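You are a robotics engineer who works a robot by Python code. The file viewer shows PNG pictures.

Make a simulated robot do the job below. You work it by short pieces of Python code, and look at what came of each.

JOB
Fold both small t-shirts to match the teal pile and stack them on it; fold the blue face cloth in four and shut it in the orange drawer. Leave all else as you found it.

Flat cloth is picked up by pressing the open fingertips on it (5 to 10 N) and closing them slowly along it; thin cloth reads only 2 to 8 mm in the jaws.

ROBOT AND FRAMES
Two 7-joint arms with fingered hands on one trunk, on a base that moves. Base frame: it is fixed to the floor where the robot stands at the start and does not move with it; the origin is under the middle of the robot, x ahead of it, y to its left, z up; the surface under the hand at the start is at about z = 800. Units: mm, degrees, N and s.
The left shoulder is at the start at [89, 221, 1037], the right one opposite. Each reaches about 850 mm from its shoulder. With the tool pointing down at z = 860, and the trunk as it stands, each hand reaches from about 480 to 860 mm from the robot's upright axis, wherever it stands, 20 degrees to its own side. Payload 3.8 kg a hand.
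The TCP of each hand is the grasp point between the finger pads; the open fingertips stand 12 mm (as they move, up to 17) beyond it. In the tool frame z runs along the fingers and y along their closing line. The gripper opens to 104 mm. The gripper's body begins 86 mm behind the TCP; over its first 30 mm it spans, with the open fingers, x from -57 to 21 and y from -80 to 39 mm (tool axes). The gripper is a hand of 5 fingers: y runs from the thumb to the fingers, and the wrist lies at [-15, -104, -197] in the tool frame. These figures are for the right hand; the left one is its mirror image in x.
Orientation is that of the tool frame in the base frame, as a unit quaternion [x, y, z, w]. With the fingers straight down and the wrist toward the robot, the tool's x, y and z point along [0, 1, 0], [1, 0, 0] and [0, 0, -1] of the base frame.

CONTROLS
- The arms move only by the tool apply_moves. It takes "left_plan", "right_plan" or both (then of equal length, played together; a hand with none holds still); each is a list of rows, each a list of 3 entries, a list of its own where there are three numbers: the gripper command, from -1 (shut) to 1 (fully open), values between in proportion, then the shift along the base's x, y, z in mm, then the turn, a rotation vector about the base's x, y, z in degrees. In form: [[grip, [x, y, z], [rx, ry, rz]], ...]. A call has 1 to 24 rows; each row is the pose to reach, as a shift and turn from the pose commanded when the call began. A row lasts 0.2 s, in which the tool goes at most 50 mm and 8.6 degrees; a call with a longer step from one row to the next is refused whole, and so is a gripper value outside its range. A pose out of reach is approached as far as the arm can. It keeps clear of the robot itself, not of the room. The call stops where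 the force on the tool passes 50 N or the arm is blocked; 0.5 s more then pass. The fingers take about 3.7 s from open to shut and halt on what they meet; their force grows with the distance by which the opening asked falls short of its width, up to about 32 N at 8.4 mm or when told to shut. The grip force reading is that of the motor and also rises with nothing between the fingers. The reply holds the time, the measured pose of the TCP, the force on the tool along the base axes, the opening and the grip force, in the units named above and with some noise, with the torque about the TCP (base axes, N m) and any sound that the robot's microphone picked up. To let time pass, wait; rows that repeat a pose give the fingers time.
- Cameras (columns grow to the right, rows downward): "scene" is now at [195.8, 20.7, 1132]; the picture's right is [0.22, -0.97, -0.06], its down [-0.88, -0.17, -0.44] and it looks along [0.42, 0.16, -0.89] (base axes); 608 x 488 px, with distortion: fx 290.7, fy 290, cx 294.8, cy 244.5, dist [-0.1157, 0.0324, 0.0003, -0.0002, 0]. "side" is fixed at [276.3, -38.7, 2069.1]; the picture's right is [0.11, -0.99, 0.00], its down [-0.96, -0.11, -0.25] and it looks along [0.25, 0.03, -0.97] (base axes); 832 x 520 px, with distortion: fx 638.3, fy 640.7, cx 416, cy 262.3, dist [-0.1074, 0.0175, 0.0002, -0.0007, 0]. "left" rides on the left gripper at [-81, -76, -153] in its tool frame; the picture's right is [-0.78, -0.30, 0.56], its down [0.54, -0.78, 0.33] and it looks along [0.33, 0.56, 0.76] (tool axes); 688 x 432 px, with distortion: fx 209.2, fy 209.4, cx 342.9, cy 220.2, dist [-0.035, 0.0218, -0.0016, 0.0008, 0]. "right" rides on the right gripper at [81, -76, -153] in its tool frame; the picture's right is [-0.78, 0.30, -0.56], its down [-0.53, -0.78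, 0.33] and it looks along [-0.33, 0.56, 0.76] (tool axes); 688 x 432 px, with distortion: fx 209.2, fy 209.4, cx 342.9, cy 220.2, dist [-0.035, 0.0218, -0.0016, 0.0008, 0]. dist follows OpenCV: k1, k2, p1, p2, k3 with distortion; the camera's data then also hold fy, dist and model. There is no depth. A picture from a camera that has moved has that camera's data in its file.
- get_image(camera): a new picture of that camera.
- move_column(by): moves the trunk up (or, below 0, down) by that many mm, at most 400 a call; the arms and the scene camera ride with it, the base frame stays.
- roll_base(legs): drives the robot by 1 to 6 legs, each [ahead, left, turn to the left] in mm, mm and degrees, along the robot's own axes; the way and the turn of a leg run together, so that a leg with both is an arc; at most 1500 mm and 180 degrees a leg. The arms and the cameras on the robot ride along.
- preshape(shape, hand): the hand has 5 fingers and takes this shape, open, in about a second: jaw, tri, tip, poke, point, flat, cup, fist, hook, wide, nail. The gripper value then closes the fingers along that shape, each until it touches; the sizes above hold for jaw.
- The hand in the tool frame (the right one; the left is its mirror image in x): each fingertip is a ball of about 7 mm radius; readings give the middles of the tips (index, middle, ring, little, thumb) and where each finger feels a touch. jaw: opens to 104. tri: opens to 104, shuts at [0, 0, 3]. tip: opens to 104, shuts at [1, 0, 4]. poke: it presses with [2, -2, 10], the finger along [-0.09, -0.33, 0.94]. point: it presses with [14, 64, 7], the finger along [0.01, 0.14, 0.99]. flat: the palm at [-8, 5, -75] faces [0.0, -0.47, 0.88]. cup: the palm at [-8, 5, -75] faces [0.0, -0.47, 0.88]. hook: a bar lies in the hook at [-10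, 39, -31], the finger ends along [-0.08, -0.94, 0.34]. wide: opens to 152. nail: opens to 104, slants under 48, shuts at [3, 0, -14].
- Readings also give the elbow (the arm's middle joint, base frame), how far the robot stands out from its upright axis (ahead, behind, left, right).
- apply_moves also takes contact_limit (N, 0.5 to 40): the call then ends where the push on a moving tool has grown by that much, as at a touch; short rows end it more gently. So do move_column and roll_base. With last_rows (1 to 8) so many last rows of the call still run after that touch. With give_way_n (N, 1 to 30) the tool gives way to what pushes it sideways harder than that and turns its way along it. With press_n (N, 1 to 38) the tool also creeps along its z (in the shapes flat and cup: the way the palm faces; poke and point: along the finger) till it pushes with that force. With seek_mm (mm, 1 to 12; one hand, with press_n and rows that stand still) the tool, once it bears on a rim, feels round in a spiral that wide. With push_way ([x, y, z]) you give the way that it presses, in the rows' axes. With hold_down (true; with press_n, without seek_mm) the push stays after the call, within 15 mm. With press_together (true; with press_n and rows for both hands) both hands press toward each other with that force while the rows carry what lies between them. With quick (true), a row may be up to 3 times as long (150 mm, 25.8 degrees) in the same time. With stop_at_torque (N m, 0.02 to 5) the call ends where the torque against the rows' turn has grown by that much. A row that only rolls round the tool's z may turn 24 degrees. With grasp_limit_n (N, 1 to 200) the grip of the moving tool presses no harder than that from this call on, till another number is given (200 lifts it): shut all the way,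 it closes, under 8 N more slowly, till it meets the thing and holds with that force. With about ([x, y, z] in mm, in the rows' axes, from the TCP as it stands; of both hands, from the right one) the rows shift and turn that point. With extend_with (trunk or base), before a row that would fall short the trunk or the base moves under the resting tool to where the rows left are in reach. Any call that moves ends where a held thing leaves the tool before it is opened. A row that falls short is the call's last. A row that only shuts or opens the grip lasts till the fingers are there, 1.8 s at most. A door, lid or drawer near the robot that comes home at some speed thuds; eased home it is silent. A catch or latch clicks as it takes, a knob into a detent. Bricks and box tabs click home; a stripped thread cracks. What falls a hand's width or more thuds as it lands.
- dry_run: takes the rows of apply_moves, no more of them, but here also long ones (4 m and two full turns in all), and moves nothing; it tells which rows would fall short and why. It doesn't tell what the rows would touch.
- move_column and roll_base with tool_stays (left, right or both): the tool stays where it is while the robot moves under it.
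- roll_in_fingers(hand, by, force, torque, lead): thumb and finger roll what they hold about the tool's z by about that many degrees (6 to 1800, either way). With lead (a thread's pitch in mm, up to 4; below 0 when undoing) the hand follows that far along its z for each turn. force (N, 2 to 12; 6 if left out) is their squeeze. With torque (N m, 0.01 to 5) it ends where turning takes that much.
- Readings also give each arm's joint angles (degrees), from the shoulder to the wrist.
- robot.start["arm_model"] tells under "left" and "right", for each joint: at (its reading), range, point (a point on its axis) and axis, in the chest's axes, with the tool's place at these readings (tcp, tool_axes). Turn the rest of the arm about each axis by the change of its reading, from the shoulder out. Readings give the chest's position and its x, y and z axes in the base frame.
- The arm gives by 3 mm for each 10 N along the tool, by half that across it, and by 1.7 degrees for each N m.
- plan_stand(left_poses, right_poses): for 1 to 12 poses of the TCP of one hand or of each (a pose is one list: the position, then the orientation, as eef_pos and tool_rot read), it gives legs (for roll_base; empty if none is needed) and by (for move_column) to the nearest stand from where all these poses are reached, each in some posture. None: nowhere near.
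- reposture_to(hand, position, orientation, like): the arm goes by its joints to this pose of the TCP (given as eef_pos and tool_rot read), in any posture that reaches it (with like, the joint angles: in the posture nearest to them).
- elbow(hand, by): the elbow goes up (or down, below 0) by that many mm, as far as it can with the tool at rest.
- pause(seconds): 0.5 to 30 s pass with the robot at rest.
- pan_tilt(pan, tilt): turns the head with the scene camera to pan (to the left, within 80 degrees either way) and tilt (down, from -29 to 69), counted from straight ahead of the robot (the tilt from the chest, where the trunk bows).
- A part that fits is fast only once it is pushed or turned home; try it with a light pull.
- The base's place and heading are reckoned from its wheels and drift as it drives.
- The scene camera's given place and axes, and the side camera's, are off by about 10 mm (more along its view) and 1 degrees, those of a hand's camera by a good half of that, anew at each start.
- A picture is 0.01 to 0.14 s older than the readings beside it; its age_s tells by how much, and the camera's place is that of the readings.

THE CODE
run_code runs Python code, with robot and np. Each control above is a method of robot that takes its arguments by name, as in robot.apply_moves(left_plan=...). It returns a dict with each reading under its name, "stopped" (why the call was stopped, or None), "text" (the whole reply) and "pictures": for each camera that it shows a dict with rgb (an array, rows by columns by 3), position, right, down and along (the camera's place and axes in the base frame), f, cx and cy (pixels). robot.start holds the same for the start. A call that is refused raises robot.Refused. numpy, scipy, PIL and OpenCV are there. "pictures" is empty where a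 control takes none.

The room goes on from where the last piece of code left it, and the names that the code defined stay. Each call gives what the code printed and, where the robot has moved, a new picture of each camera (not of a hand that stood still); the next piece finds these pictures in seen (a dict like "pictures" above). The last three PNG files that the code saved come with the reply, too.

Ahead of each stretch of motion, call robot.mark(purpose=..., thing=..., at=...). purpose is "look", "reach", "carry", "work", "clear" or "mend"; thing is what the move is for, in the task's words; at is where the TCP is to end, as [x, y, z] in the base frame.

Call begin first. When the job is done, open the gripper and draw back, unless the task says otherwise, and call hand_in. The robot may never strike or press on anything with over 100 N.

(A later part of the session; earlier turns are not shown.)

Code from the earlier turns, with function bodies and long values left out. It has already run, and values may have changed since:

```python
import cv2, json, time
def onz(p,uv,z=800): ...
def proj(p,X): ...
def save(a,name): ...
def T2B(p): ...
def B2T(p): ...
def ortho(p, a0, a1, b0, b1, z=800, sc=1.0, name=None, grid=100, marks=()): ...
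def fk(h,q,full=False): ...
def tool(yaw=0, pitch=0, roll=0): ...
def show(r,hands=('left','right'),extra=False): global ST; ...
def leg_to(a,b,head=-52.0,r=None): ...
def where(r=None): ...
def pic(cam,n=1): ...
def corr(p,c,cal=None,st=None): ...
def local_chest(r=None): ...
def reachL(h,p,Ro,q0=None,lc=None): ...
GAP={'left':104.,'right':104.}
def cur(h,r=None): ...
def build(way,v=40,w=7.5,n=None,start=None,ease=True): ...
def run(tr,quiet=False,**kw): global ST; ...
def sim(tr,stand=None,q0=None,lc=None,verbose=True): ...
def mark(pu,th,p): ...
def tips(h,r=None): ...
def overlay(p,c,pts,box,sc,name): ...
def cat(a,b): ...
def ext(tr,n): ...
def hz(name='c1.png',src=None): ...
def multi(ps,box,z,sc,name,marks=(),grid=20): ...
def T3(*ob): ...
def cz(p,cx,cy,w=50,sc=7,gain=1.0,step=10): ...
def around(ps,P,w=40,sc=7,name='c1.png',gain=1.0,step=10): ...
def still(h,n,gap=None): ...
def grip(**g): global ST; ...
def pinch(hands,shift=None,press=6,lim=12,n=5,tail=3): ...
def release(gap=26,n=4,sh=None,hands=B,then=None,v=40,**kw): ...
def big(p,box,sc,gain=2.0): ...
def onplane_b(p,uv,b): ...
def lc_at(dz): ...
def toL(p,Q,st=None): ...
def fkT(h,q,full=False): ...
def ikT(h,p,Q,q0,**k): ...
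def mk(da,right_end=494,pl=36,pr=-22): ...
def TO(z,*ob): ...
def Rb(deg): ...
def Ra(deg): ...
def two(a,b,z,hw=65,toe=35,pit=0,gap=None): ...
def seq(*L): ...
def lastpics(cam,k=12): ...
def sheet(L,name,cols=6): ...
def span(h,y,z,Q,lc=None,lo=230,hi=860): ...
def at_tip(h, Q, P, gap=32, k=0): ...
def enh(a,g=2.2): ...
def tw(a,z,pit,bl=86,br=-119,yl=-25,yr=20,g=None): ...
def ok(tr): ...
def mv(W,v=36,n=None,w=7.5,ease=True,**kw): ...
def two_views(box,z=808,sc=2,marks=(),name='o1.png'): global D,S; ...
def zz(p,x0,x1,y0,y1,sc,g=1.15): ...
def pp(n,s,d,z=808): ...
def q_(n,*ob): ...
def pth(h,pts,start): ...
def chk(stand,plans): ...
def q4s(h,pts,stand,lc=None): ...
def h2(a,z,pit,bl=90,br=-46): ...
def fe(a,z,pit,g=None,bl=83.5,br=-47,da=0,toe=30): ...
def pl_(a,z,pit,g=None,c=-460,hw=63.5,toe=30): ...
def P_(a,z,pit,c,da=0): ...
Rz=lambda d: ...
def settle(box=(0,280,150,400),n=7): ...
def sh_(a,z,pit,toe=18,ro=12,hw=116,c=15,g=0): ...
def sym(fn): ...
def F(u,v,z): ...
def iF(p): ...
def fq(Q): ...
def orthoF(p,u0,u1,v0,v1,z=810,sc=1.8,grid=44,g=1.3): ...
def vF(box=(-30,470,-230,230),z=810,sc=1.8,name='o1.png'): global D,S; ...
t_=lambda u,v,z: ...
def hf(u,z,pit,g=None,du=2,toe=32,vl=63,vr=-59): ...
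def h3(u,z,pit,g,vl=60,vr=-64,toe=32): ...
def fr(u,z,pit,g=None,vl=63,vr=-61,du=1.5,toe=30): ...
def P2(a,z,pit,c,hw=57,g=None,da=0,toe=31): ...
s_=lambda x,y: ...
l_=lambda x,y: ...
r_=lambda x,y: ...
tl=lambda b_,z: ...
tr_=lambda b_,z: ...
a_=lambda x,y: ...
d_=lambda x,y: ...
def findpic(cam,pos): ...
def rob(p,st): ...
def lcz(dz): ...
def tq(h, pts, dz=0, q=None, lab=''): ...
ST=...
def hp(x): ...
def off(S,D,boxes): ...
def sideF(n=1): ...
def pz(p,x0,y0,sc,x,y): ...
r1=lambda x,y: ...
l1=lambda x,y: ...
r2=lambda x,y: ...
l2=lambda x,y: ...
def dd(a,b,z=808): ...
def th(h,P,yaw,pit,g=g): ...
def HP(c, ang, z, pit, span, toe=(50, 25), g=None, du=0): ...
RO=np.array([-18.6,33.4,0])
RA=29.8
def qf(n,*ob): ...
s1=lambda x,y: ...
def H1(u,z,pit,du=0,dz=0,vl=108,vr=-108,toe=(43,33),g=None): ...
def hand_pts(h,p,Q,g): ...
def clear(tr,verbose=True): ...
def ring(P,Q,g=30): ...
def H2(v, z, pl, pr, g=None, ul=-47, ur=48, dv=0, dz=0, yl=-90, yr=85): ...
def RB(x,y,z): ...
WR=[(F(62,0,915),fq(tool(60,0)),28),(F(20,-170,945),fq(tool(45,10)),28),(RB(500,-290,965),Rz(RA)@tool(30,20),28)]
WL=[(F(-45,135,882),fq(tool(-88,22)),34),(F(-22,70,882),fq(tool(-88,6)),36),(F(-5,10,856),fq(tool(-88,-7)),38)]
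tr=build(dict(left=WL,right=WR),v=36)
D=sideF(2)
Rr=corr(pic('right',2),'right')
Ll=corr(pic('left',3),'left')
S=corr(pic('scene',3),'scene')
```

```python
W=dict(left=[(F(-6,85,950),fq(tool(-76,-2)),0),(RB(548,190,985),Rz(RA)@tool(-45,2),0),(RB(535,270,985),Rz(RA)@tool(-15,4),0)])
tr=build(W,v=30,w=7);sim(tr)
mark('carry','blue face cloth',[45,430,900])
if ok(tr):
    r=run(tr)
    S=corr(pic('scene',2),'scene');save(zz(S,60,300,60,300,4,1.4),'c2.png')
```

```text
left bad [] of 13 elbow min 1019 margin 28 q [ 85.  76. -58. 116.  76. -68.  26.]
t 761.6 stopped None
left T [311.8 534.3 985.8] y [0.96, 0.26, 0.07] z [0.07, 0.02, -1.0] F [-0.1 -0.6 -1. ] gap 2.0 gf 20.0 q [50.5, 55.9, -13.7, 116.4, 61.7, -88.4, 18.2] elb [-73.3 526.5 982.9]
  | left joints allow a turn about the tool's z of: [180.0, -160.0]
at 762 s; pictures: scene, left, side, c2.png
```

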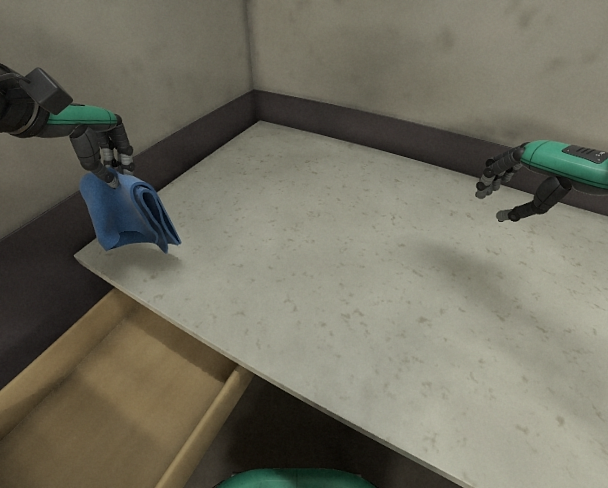

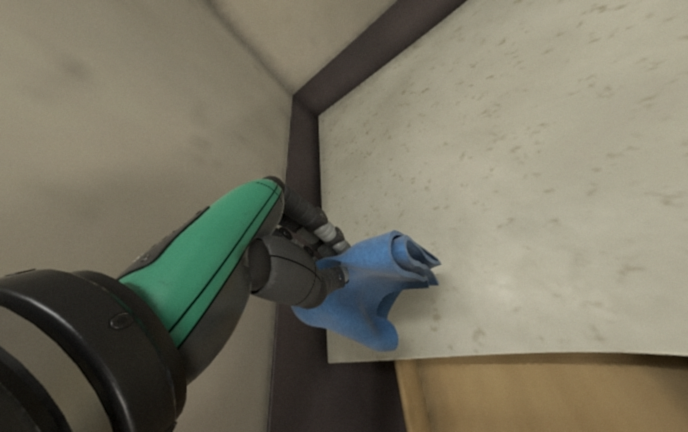

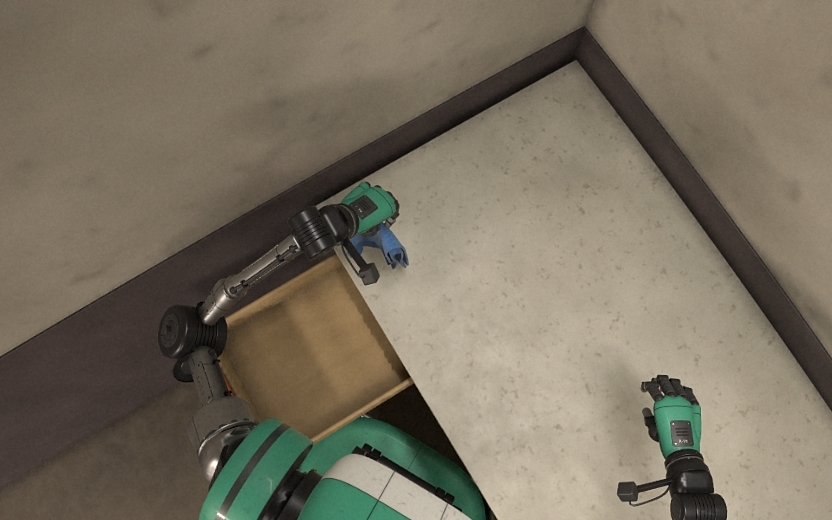

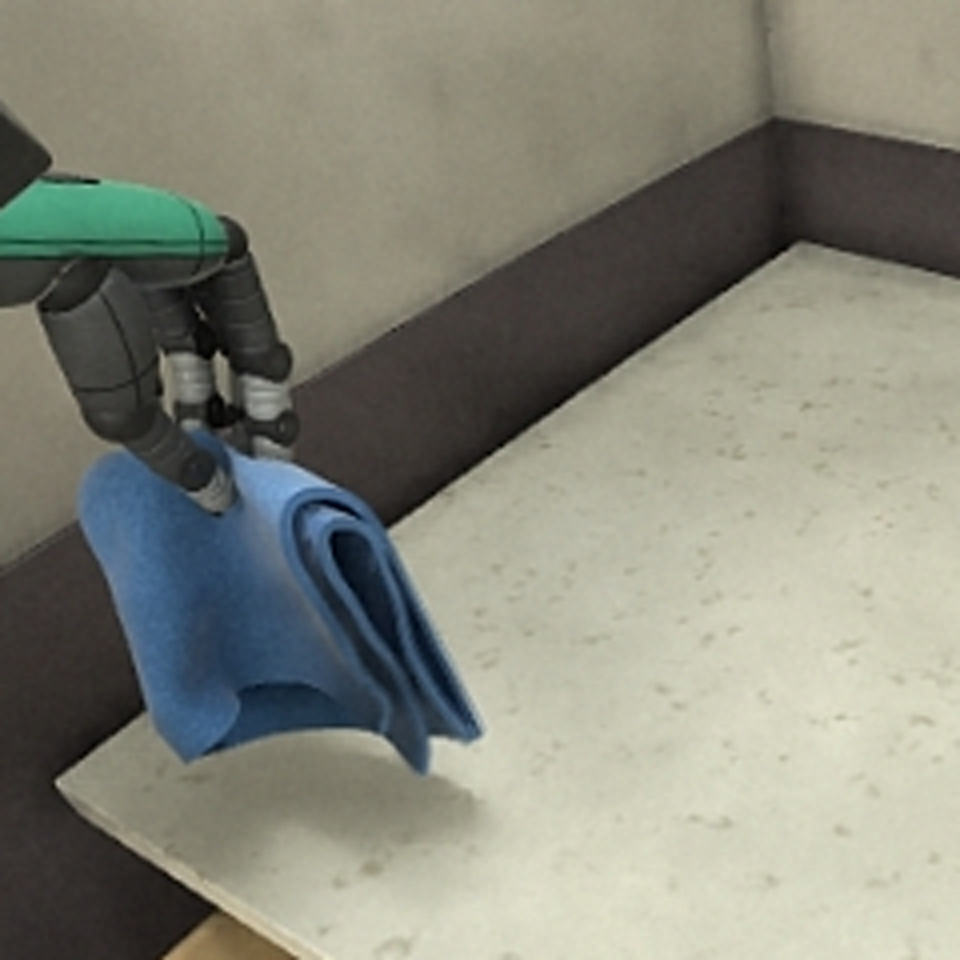

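```python
leg=leg_to(-490,135,head=-52);print(leg)
r=robot.roll_base(legs=[leg]);show(r,extra=True);print(where())
S=corr(pic('scene',3),'scene');D0=corr(pic('side',2),'side')
save(cv2.resize(S['rgb'],None,fx=2,fy=2,interpolation=cv2.INTER_CUBIC),'c2.png')
```

```text
[-434.34151998701697, 221.88559359721847, -29.800000000000004]
t 765.6 stopped None
left T [ 41.2 407.5 985.8] y [0.97, -0.24, 0.07] z [0.07, -0.02, -1.0] F [-0.4 -0.2 -0.7] gap 0.0 gf 20.1 q [50.6, 55.9, -13.8, 116.4, 61.7, -88.4, 18.2] elb [-299.1  586.6  982.9]
right T [  15.7 -153.7  966.2] y [0.81, 0.48, 0.35] z [0.3, 0.18, -0.94] F [-0.2  0.7  0. ] gap 28.0 gf 0.0 q [45.0, 102.8, -34.9, 125.7, 101.5, -25.9, -3.9] elb [-418.7 -383.3 1150. ]
  | trunk travel left (down, up): [-179.0, 277.0]
  | robot x, y, heading: [-202.5, 458.8, -51.4]
  | stands out: [580.0, 340.0, 540.0, 580.0]
  | chest position: [-184.8, 440.1, 1104.1]
  | chest axes: [[0.6158, -0.7622, -0.1995], [0.7778, 0.6285, -0.0002], [0.1255, -0.155, 0.9799]]
  | head pan, tilt: [0.1, 35.9]
[-486.2  122.9    0.6]
at 766 s; pictures: scene, right, left, side, c2.png
```

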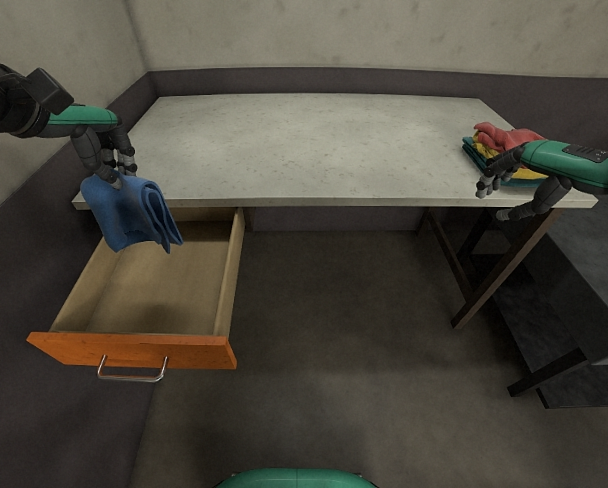

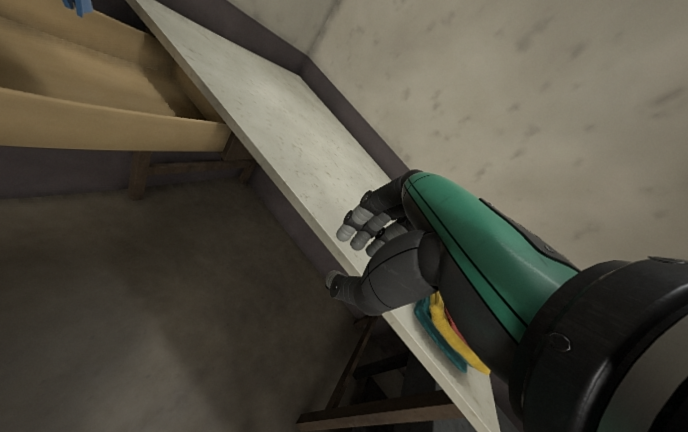

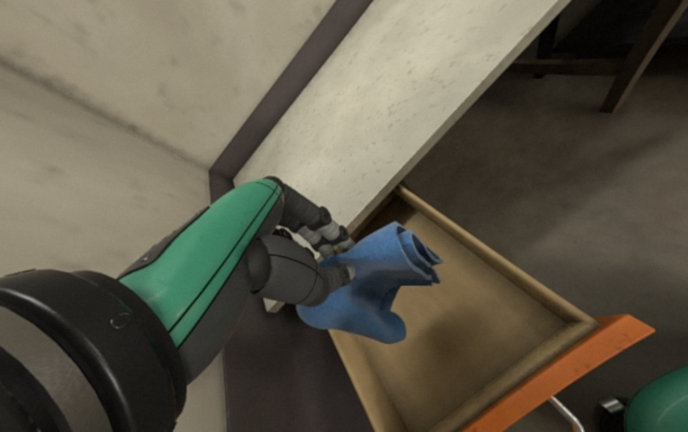

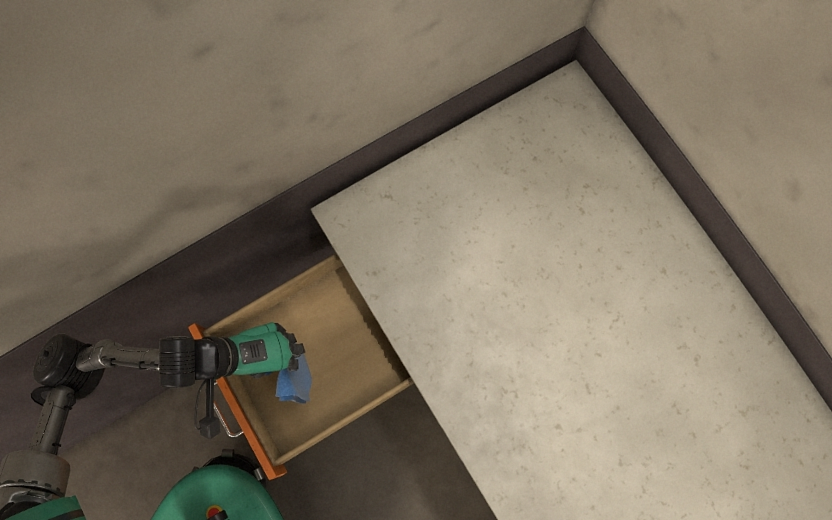

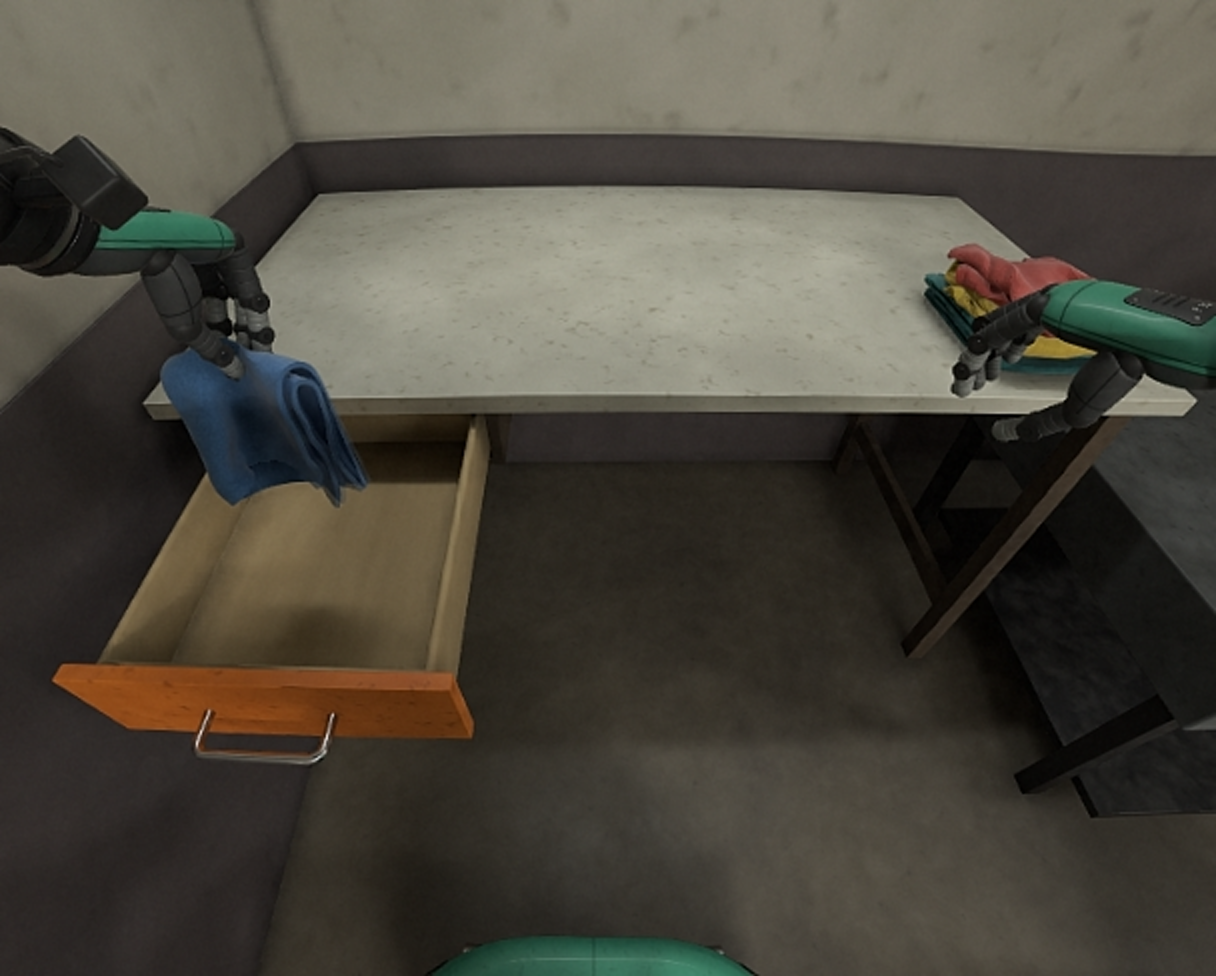

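```python
Ll=corr(pic('left',2),'left');Rr=corr(pic('right',2),'right')
s2=lambda x,y:pz(S,0,0,2,x,y)
for n,uv,z in(('table edge L',(146,402),802),('table edge mid',(500,396),802),('table edge R',(1195,397),802),('panel TL',(53,681),773),('panel TR',(456,683),773),('panel BR',(474,737),663),('rim R front',(427,668),762),('rim R back',(472,418),762),('rim L front',(104,664),762),('floor L',(173,662),670),('floor L2',(238,512),670),('floor back',(400,443),670),('handle L',(198,753),712),('handle R',(322,760),712)):
    print(n,B2T(onz(*s2(*uv),z=z)))
q_('panel TR',s2(456,683),(Ll,(627,314)));q_('panel BR',s2(474,737),(Ll,(655,329)));q_('post R',s2(333,714),(Ll,(552,398)))
q_('cloth corner',s2(337,506),(Ll,(439,282)));q_('cloth corner2',s2(368,486),(Ll,(442,264)));q_('cloth corner3',s2(232,504),(Ll,(402,337)))
print(tips('left'))
save(np.hstack([zz(S,190,290,190,260,8,2.2),zz(Rr,170,270,100,170,8,2.5)]),'c1.png')
```

```text
table edge L [209.8 696.4 802. ]
table edge mid [222.4 252.1 802. ]
table edge R [ 263.1 -644.8  802. ]
panel TL [-135.6  603.2  773. ]
panel TR [-115.6  247.7  773. ]
panel BR [-121.6  249.1  663. ]
rim R front [-98.3 277.8 762. ]
rim R back [229.3 292.1 762. ]
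rim L front [-112.5  575.7  762. ]
floor L [-65.  585.3 670. ]
floor L2 [146.4 603.1 670. ]
floor back [281.3 418.1 670. ]
handle L [-168.   483.9  712. ]
handle R [-165.7  368.6  712. ]
panel TR [-106.   251.   754.5] [2.1, 2.1]
panel BR [-131.6  237.6  702.2] [4.8, 4.8]
post R [-130.6  366.9  725.1] [2.3, 2.3]
cloth corner [ 11.1 364.3 844.9] [0.3, 0.3]
cloth corner2 [ 26.5 342.6 850.7] [4.4, 4.4]
cloth corner3 [-16.6 434.5 877.4] [1.8, 1.8]
[[ 47.  396.8 981. ]
 [ 53.6 415.3 981.3]
 [ 51.5 433.7 985.8]
 [ 53.3 447.2 998.4]
 [ 30.5 411.4 982. ]]
at 766 s; pictures: c1.png
```

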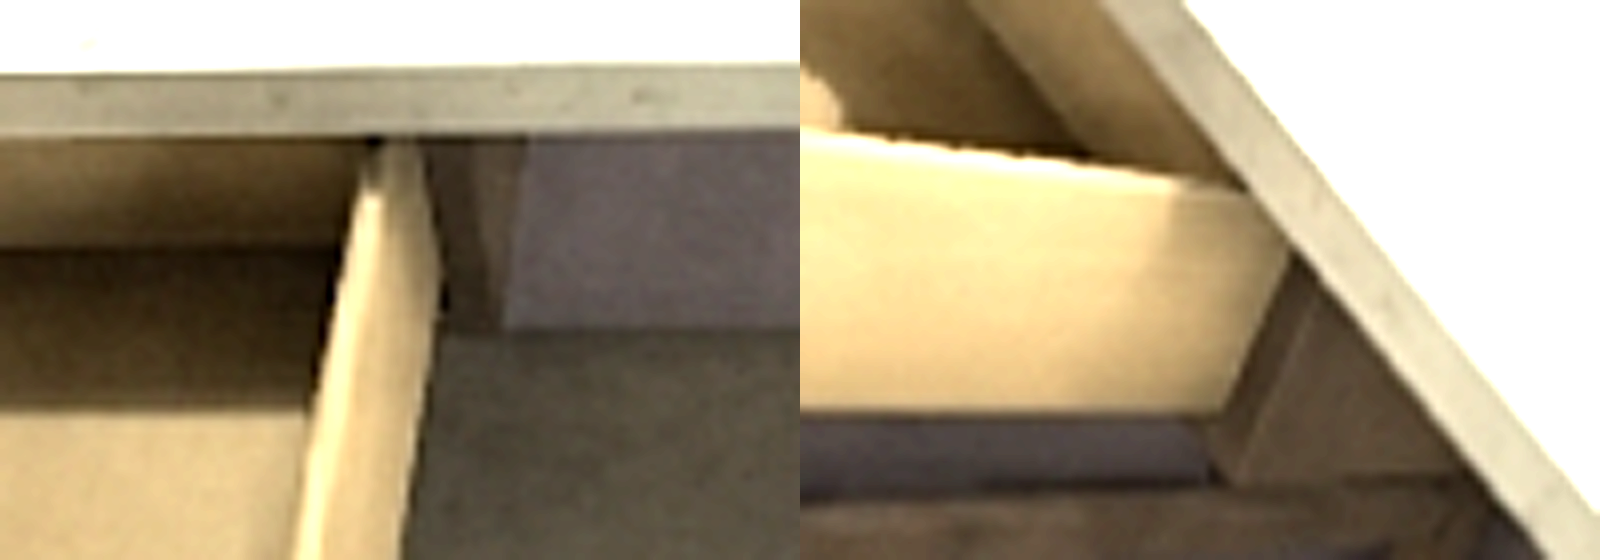

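```python
Q=lambda y,p:tool(y,p)
W=dict(left=[([5,420,900],Q(-10,0),0),([-6,424,822],Q(-8,-3),0),([35,427,790],Q(-6,-6),0),([92,432,745],Q(-4,-8),0),([132,435,712],Q(-2,-9),0)])
tr=build(W,v=20);sim(tr)
mark('carry','blue face cloth',[140,436,690])
if ok(tr): r=run(tr)
S=corr(pic('scene',3),'scene');Ll=corr(pic('left',2),'left')
save(np.hstack([zz(S,70,260,170,360,4.4,1.7),zz(Ll,280,520,190,430,3.484,1.7)[:836]]),'c2.png')
```

```text
left bad [] of 21 elbow min 963 margin 20 q [ 60.  46. -55.  76.  53. -59.  22.]
t 770.9 stopped None
left T [132.2 434.4 711.6] y [0.99, -0.04, -0.16] z [-0.16, 0.0, -0.99] F [ 0.  -0.3 -0.4] gap 0.0 gf 19.8 q [46.7, 35.8, -29.4, 76.1, 39.0, -68.3, 12.2] elb [-264.1  508.2  911. ]
  | left joints allow a turn about the tool's z of: [60.0, -100.0]
at 771 s; pictures: scene, left, side, c2.png
```

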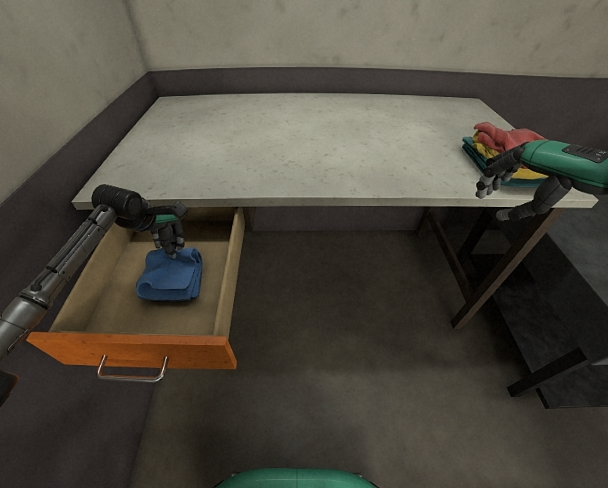

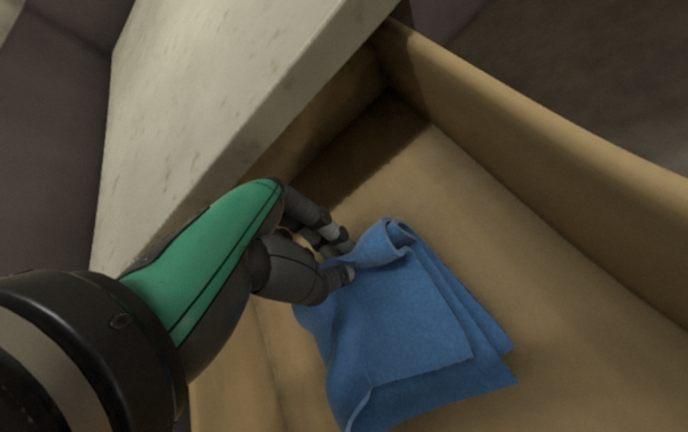

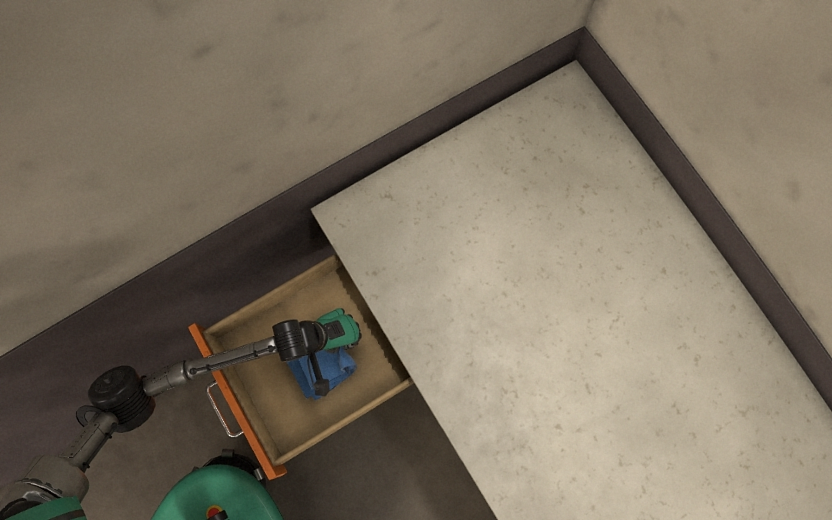

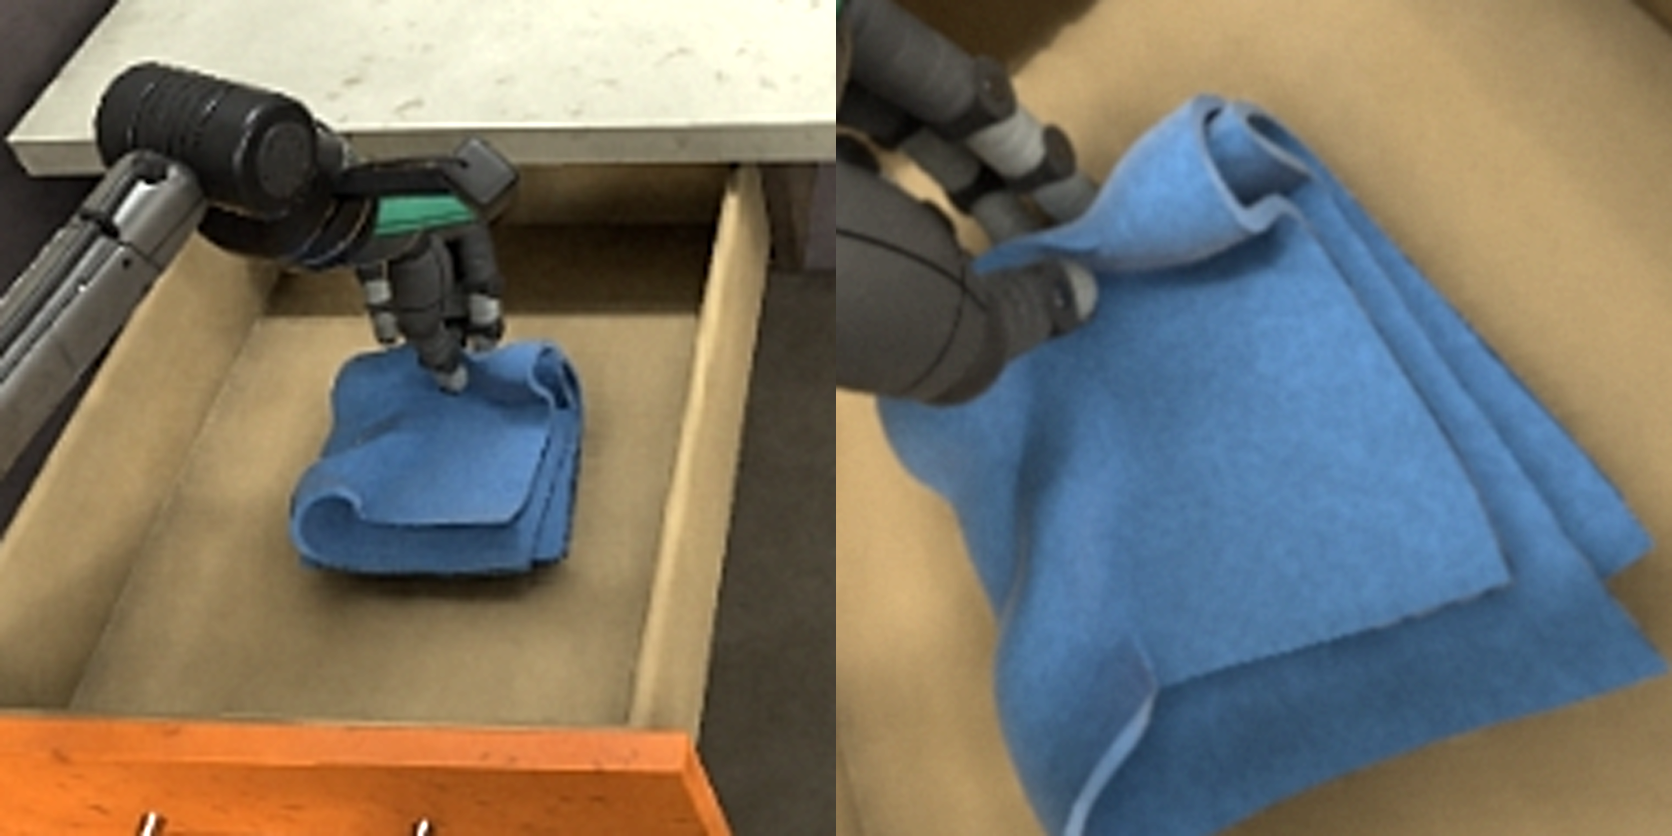

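```python
r=mv(dict(left=[([143,436,694],Q(-2,-9),0)]),n=3,contact_limit=3)
p,Qc=cur('left');print(p)
mark('clear','blue face cloth',[120,436,800])
t1=build(dict(left=[(p+[6,0,0],Qc,14),(p+[20,0,5],Qc,30)]),n=6,ease=False);GAP['left']=30
t2=build(dict(left=[(p+[20,0,35],Q(-2,-3),30),(p+[-10,0,100],Q(-2,8),26)]),n=5,start={'left':t1['left'][-1][:2]});GAP['left']=0
tr=cat(t1,t2)
if ok(tr): r=run(tr)
S=corr(pic('scene',3),'scene');Ll=corr(pic('left',2),'left')
save(np.hstack([zz(S,70,260,170,360,4.4,1.7),zz(Ll,280,520,190,430,3.484,1.7)[:836]]),'c2.png')
```

```text
t 772.6 stopped stopped in row 3 (left hand): the force on the tool changed by as much as was asked; the commanded pose now lies on the row's line, as far along as the tool got
left T [142.9 436.2 696.7] y [0.99, -0.03, -0.16] z [-0.16, 0.01, -0.99] F [-1.2 -0.4  2.7] gap 0.0 gf 20.4 q [48.4, 33.5, -30.1, 70.5, 38.4, -65.6, 10.1] elb [-255.8  498.   910. ]
  | left joints allow a turn about the tool's z of: [50.0, -90.0]
  | stopped in row 3 (left hand): the force on the tool changed by as much as was asked; the commanded pose now lies on the row's line, as far along as the tool got
[142.9 436.2 696.7]
t 775.2 stopped None
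left T [132.4 435.8 795.5] y [0.99, -0.03, 0.14] z [0.14, 0.0, -0.99] F [-0.3 -0.3 -0.4] gap 26.0 gf 0.0 q [37.4, 43.9, -21.5, 96.9, 35.4, -62.2, 19.8] elb [-307.6  543.5  912.3]
  | left joints allow a turn about the tool's z of: [110.0, -150.0]
at 775 s; pictures: scene, left, side, c2.png
```

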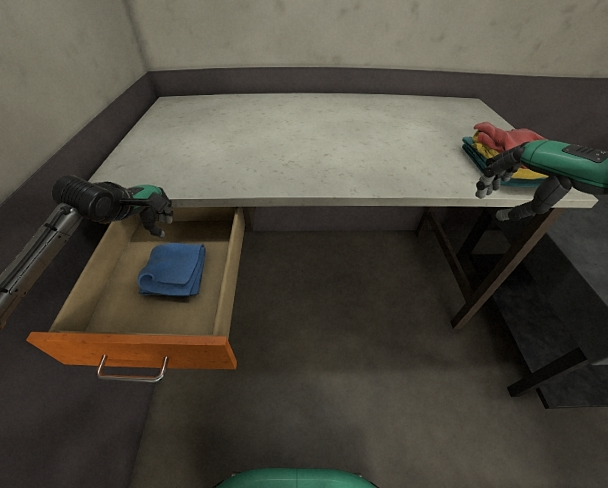

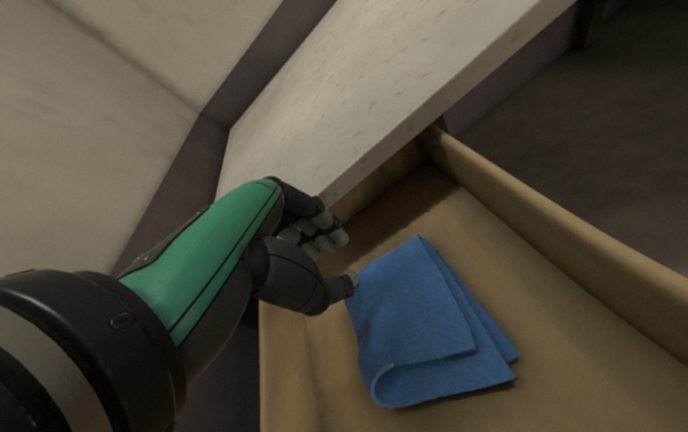

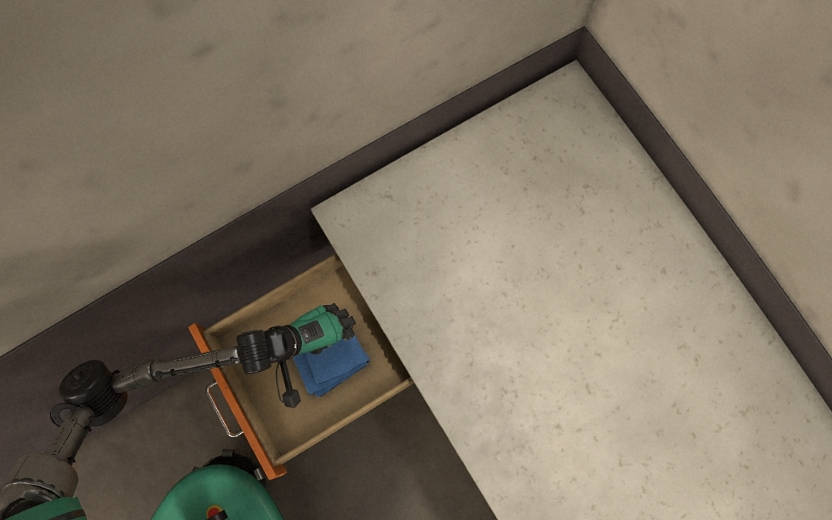

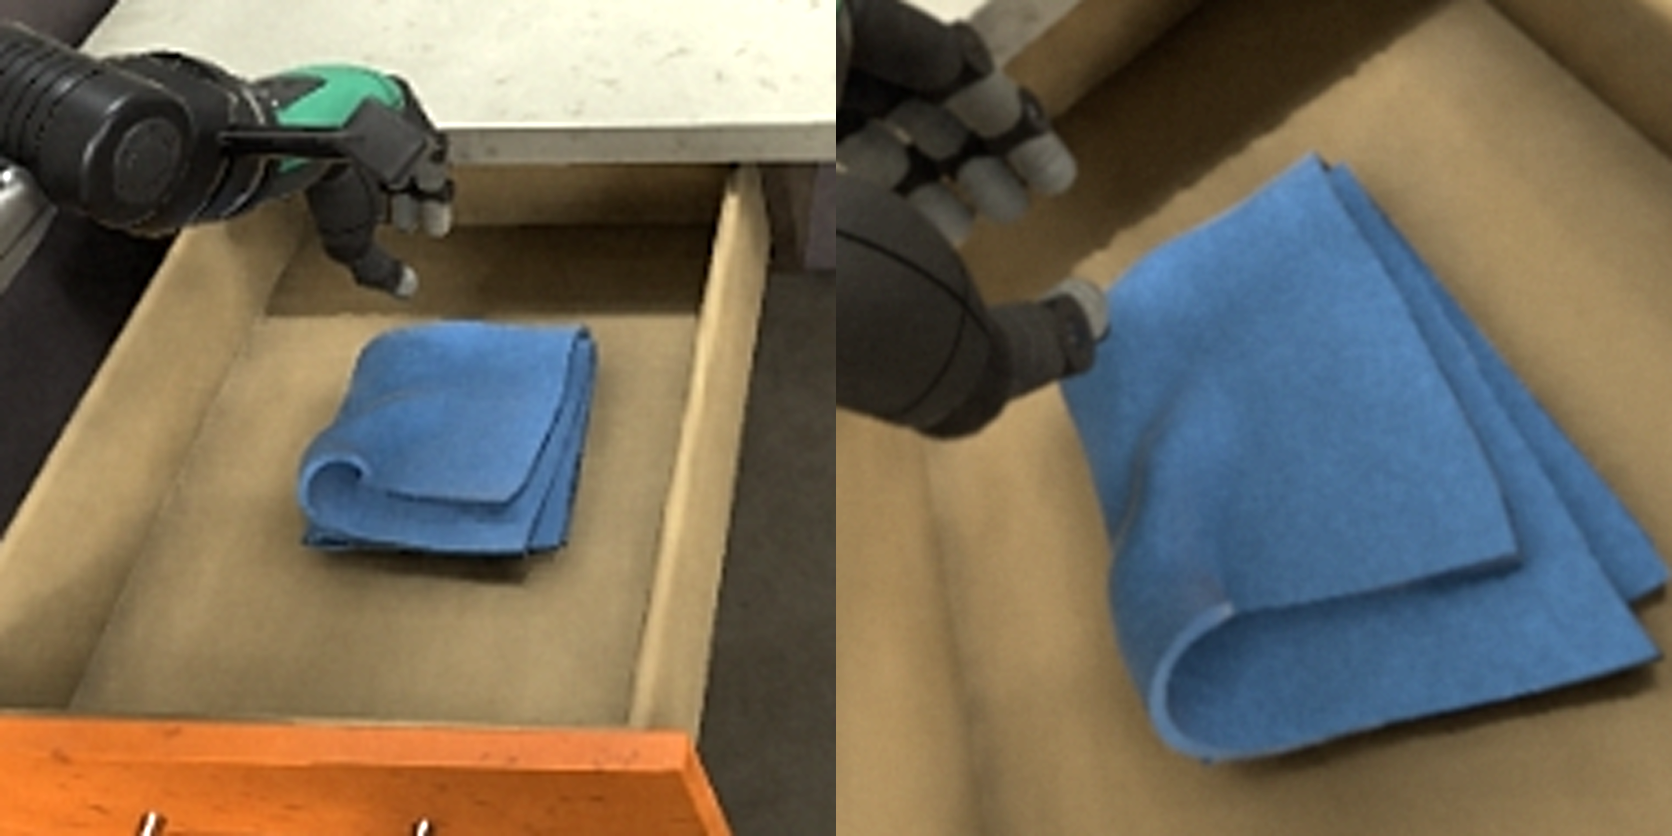

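```python
Rr=corr(pic('right',3),'right')
s3=lambda x,y:pz(S,70,170,4.4,x,y);l3=lambda x,y:pz(Ll,280,190,3.484,x-836,y)
q_('top corner',s3(508,500),l3(1520,556));q_('inner corner',s3(527,553),l3(1662,653));q_('bottom corner',s3(566,544),(Ll,(518.5,357)))
q_('spine R top',s3(578,327),l3(1315,153));q_('spine R bot',s3(596,345),l3(1342,166));q_('left bottom',s3(304,543),l3(1200,765));q_('tube top',s3(345,455),l3(1190,625))
# side camera in the present frame
D0=corr(pic('side',4),'side')
best=[]
for a0,a1,b0,b1 in[(260,400,-100,150),(260,400,150,400),(400,600,-150,150)]:
    off(S,D0,[(a0,a1,b0,b1)])
save(np.hstack([ortho(p,-20,200,330,560,z=688,sc=3.2,grid=20) for p in(S,Ll)]),'o1.png')
save(zz(D0,285,385,315,415,9,1.5),'c1.png')
```

```text
top corner [ 44.1 384.4 703.7] [0.9, 0.9]
inner corner [ 20.6 370.9 692.7] [0.5, 0.5]
bottom corner [ 32.1 359.2 682.1] [3.1, 3.1]
spine R top [162.6 374.8 705.9] [1.6, 1.6]
spine R bot [164.2 370.1 687.7] [0.2, 0.2]
left bottom [ 26.7 494.9 684.8] [1.5, 1.5]
tube top [ 54.  465.2 724.3] [0.2, 0.2]
(260, 400, -100, 150) scene-side -9 22 0.39
(260, 400, 150, 400) scene-side -14 21 0.55
(400, 600, -150, 150) scene-side -9 26 0.49
at 775 s; pictures: o1.png, c1.png
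```

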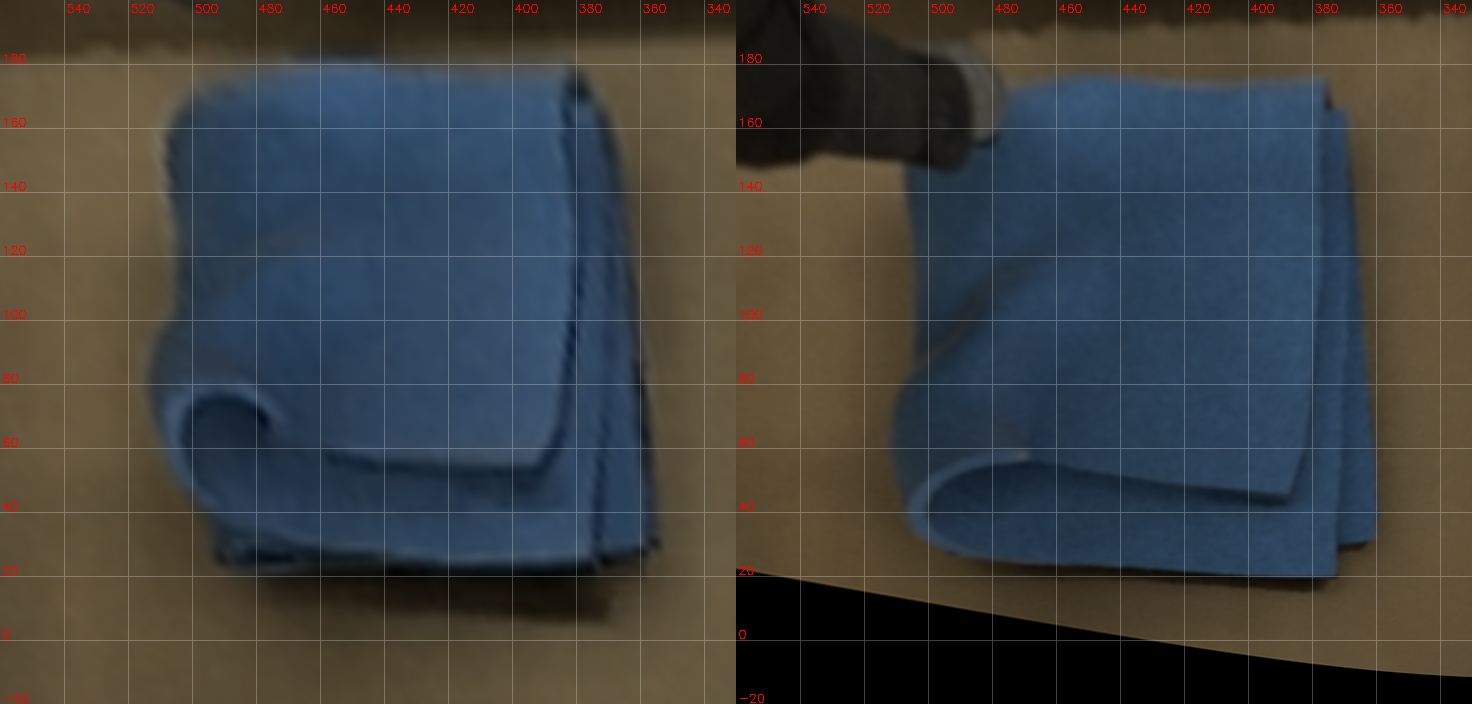

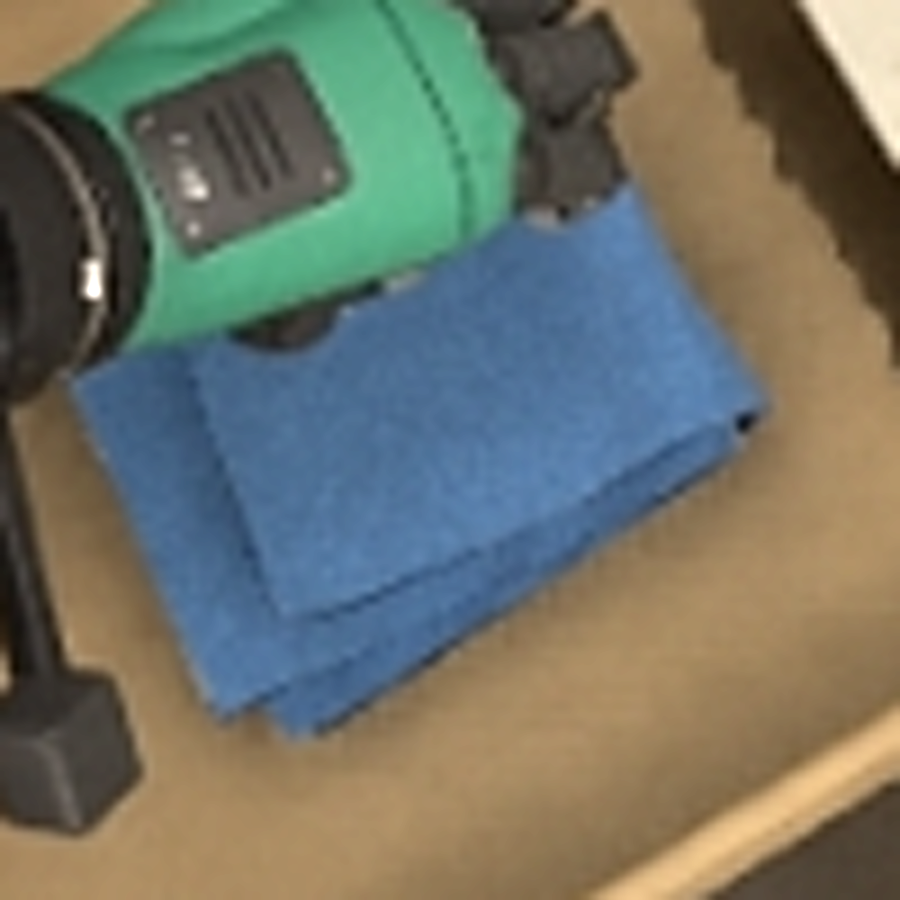

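```python
DROT=1.45;DOFF=np.array([-8.,13.2,0]);D=sideF(4);S=corr(pic('scene',5),'scene')
off(S,D,[(260,400,-100,150),(260,400,150,400),(400,600,-150,150)])
save(np.hstack([ortho(p,-200,280,220,640,z=762,sc=1.9,grid=50) for p in(S,D)]),'o1.png')
save(np.hstack([zz(S,85,185,335,395,8,1.6),zz(D,185,285,370,450,6,1.6)]),'c1.png')
```

```text
(260, 400, -100, 150) scene-side -1 0 0.43
(260, 400, 150, 400) scene-side -1 -1 0.69
(400, 600, -150, 150) scene-side 0 0 0.62
at 775 s; pictures: o1.png, c1.png
```

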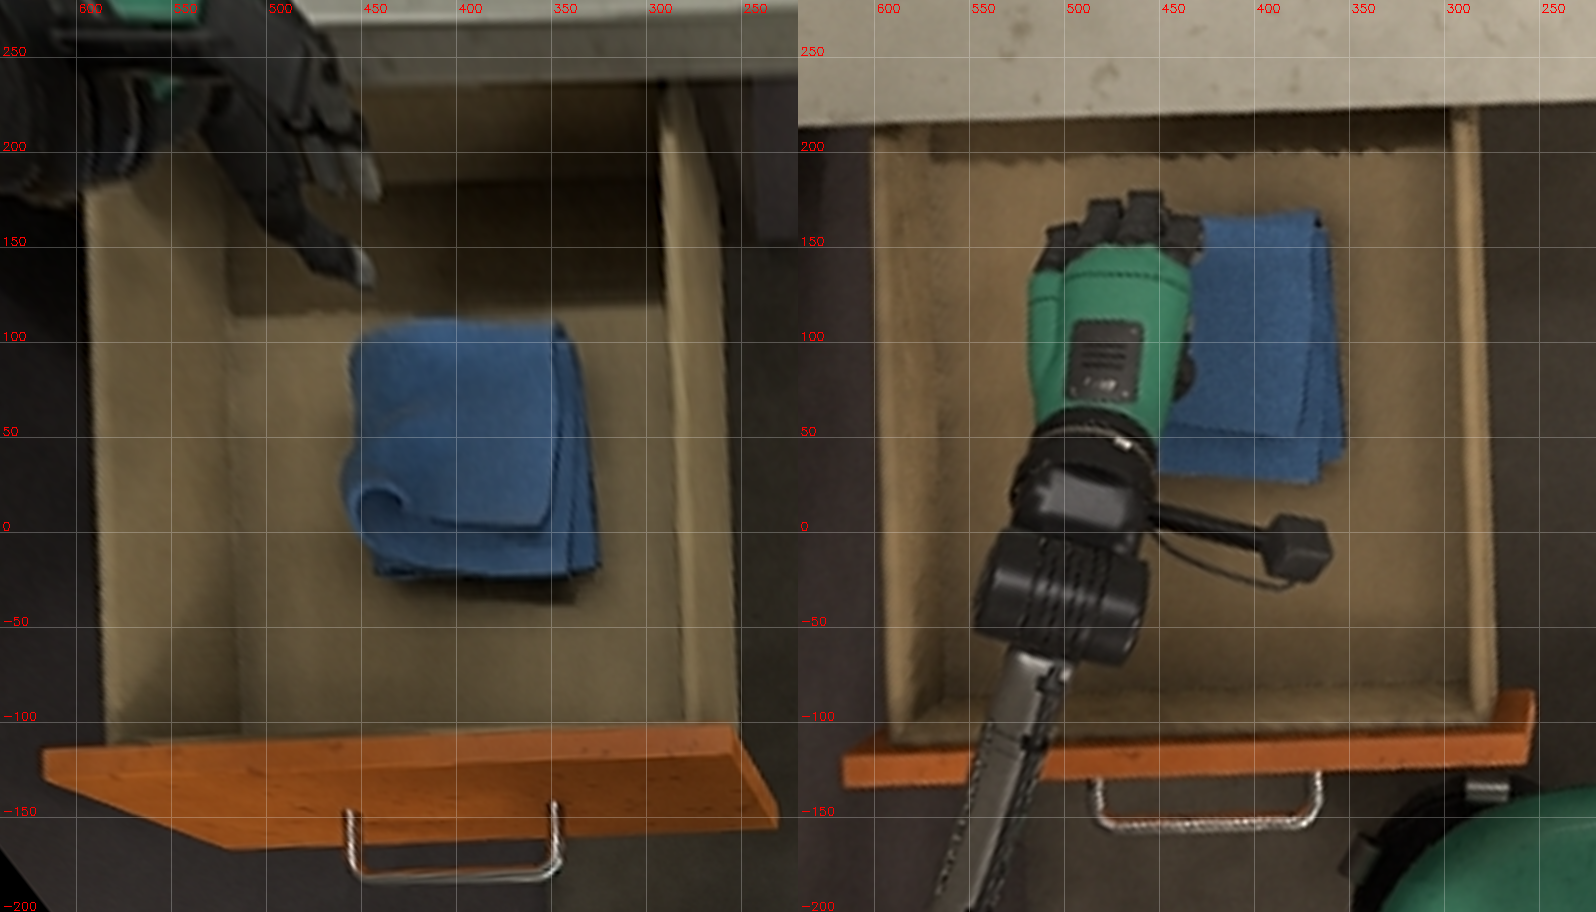

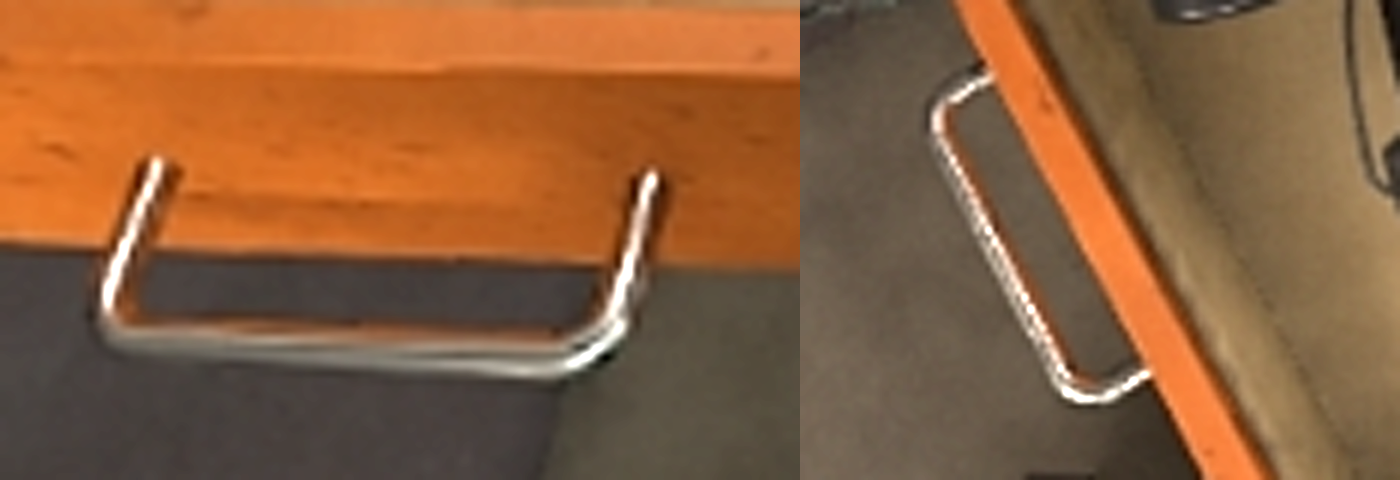

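```python
def op(p,a,b,z=762): return (p,proj(p,T2B([[a,b,z]]))[0])
HL=q_('bar L',op(S,-178.5,452),op(D,-152,478));HR=q_('bar R',op(S,-177,351),op(D,-149,371))
q_('panel TL',op(S,-130,617),op(D,-135,616));q_('panel TR',op(S,-116,255),op(D,-122,256));q_('panel BR',op(S,-156,230),op(D,-101,253))
print(HL,HR)
AZ=1.9;dA=Rz(AZ)@np.array([1,0,0.]);HB=np.array([-166.,428,716])
def HQ(y,p): return tool(AZ+y,p)
Qg=HQ(-6,52);zt=Qg[:,2]
W=dict(left=[([60,432,835],HQ(-8,25),26),([-90,428,835],HQ(-14,46),30),([-190,424,790],HQ(-12,52),36),(HB+[0,-6,0]-zt*32,Qg,38)])
tr=build(W,v=34);q=sim(tr);print(ok(tr))
t2=build(dict(left=[(HB+[0,-6,0],Qg,38),(HB+[0,-6,0]+dA*400,Qg,10)]),v=25,start={'left':tr['left'][-1][:2]});ta=cat(tr,t2);sim(ta);print(ok(ta))
lc=local_chest();w=where();q=ST['left_joint angles'];Zm=Rz(w[2]);o=[]
for p,Qq,g_ in ta['left']:
    q,_,_=reachL('left',Zm.T@(p-[w[0],w[1],0]),Zm.T@Qq,q,lc);o.append((Zm@(lc[1]@fk('left',q,True)[2][3]+lc[0])+[w[0],w[1],0]).round().astype(int).tolist()+[int(q[3])])
print(o[::2])
```

```text
bar L [-164.3  487.7  711.7] [1.0, 1.0]
bar R [-161.9  376.8  709.3] [1.0, 1.0]
panel TL [-132.7  613.5  766.7] [1.4, 1.4]
panel TR [-119.7  254.3  769.7] [1.4, 1.4]
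panel BR [-122.3  254.   660.9] [2.9, 2.9]
[-164.3  487.7  711.7] [-161.9  376.8  709.3]
left bad [] of 14 elbow min 913 margin 4 q [-52.  -1.  21. 125. -29.  34.  42.]
True
left bad [] of 34 elbow min 819 margin 4 q [ 32.  17.  -6.  59. -24.  13.  42.]
True
[[-326, 554, 913, 102], [-405, 588, 930, 119], [-495, 575, 926, 131], [-583, 532, 933, 137], [-641, 514, 989, 140], [-687, 386, 970, 136], [-675, 340, 943, 128], [-668, 354, 932, 123], [-647, 375, 906, 120], [-622, 391, 883, 118], [-591, 407, 862, 115], [-555, 421, 844, 110], [-514, 432, 830, 105], [-470, 440, 821, 97], [-422, 443, 819, 89], [-369, 442, 824, 77], [-314, 433, 838, 63]]
at 775 s; pictures: scene, side
```

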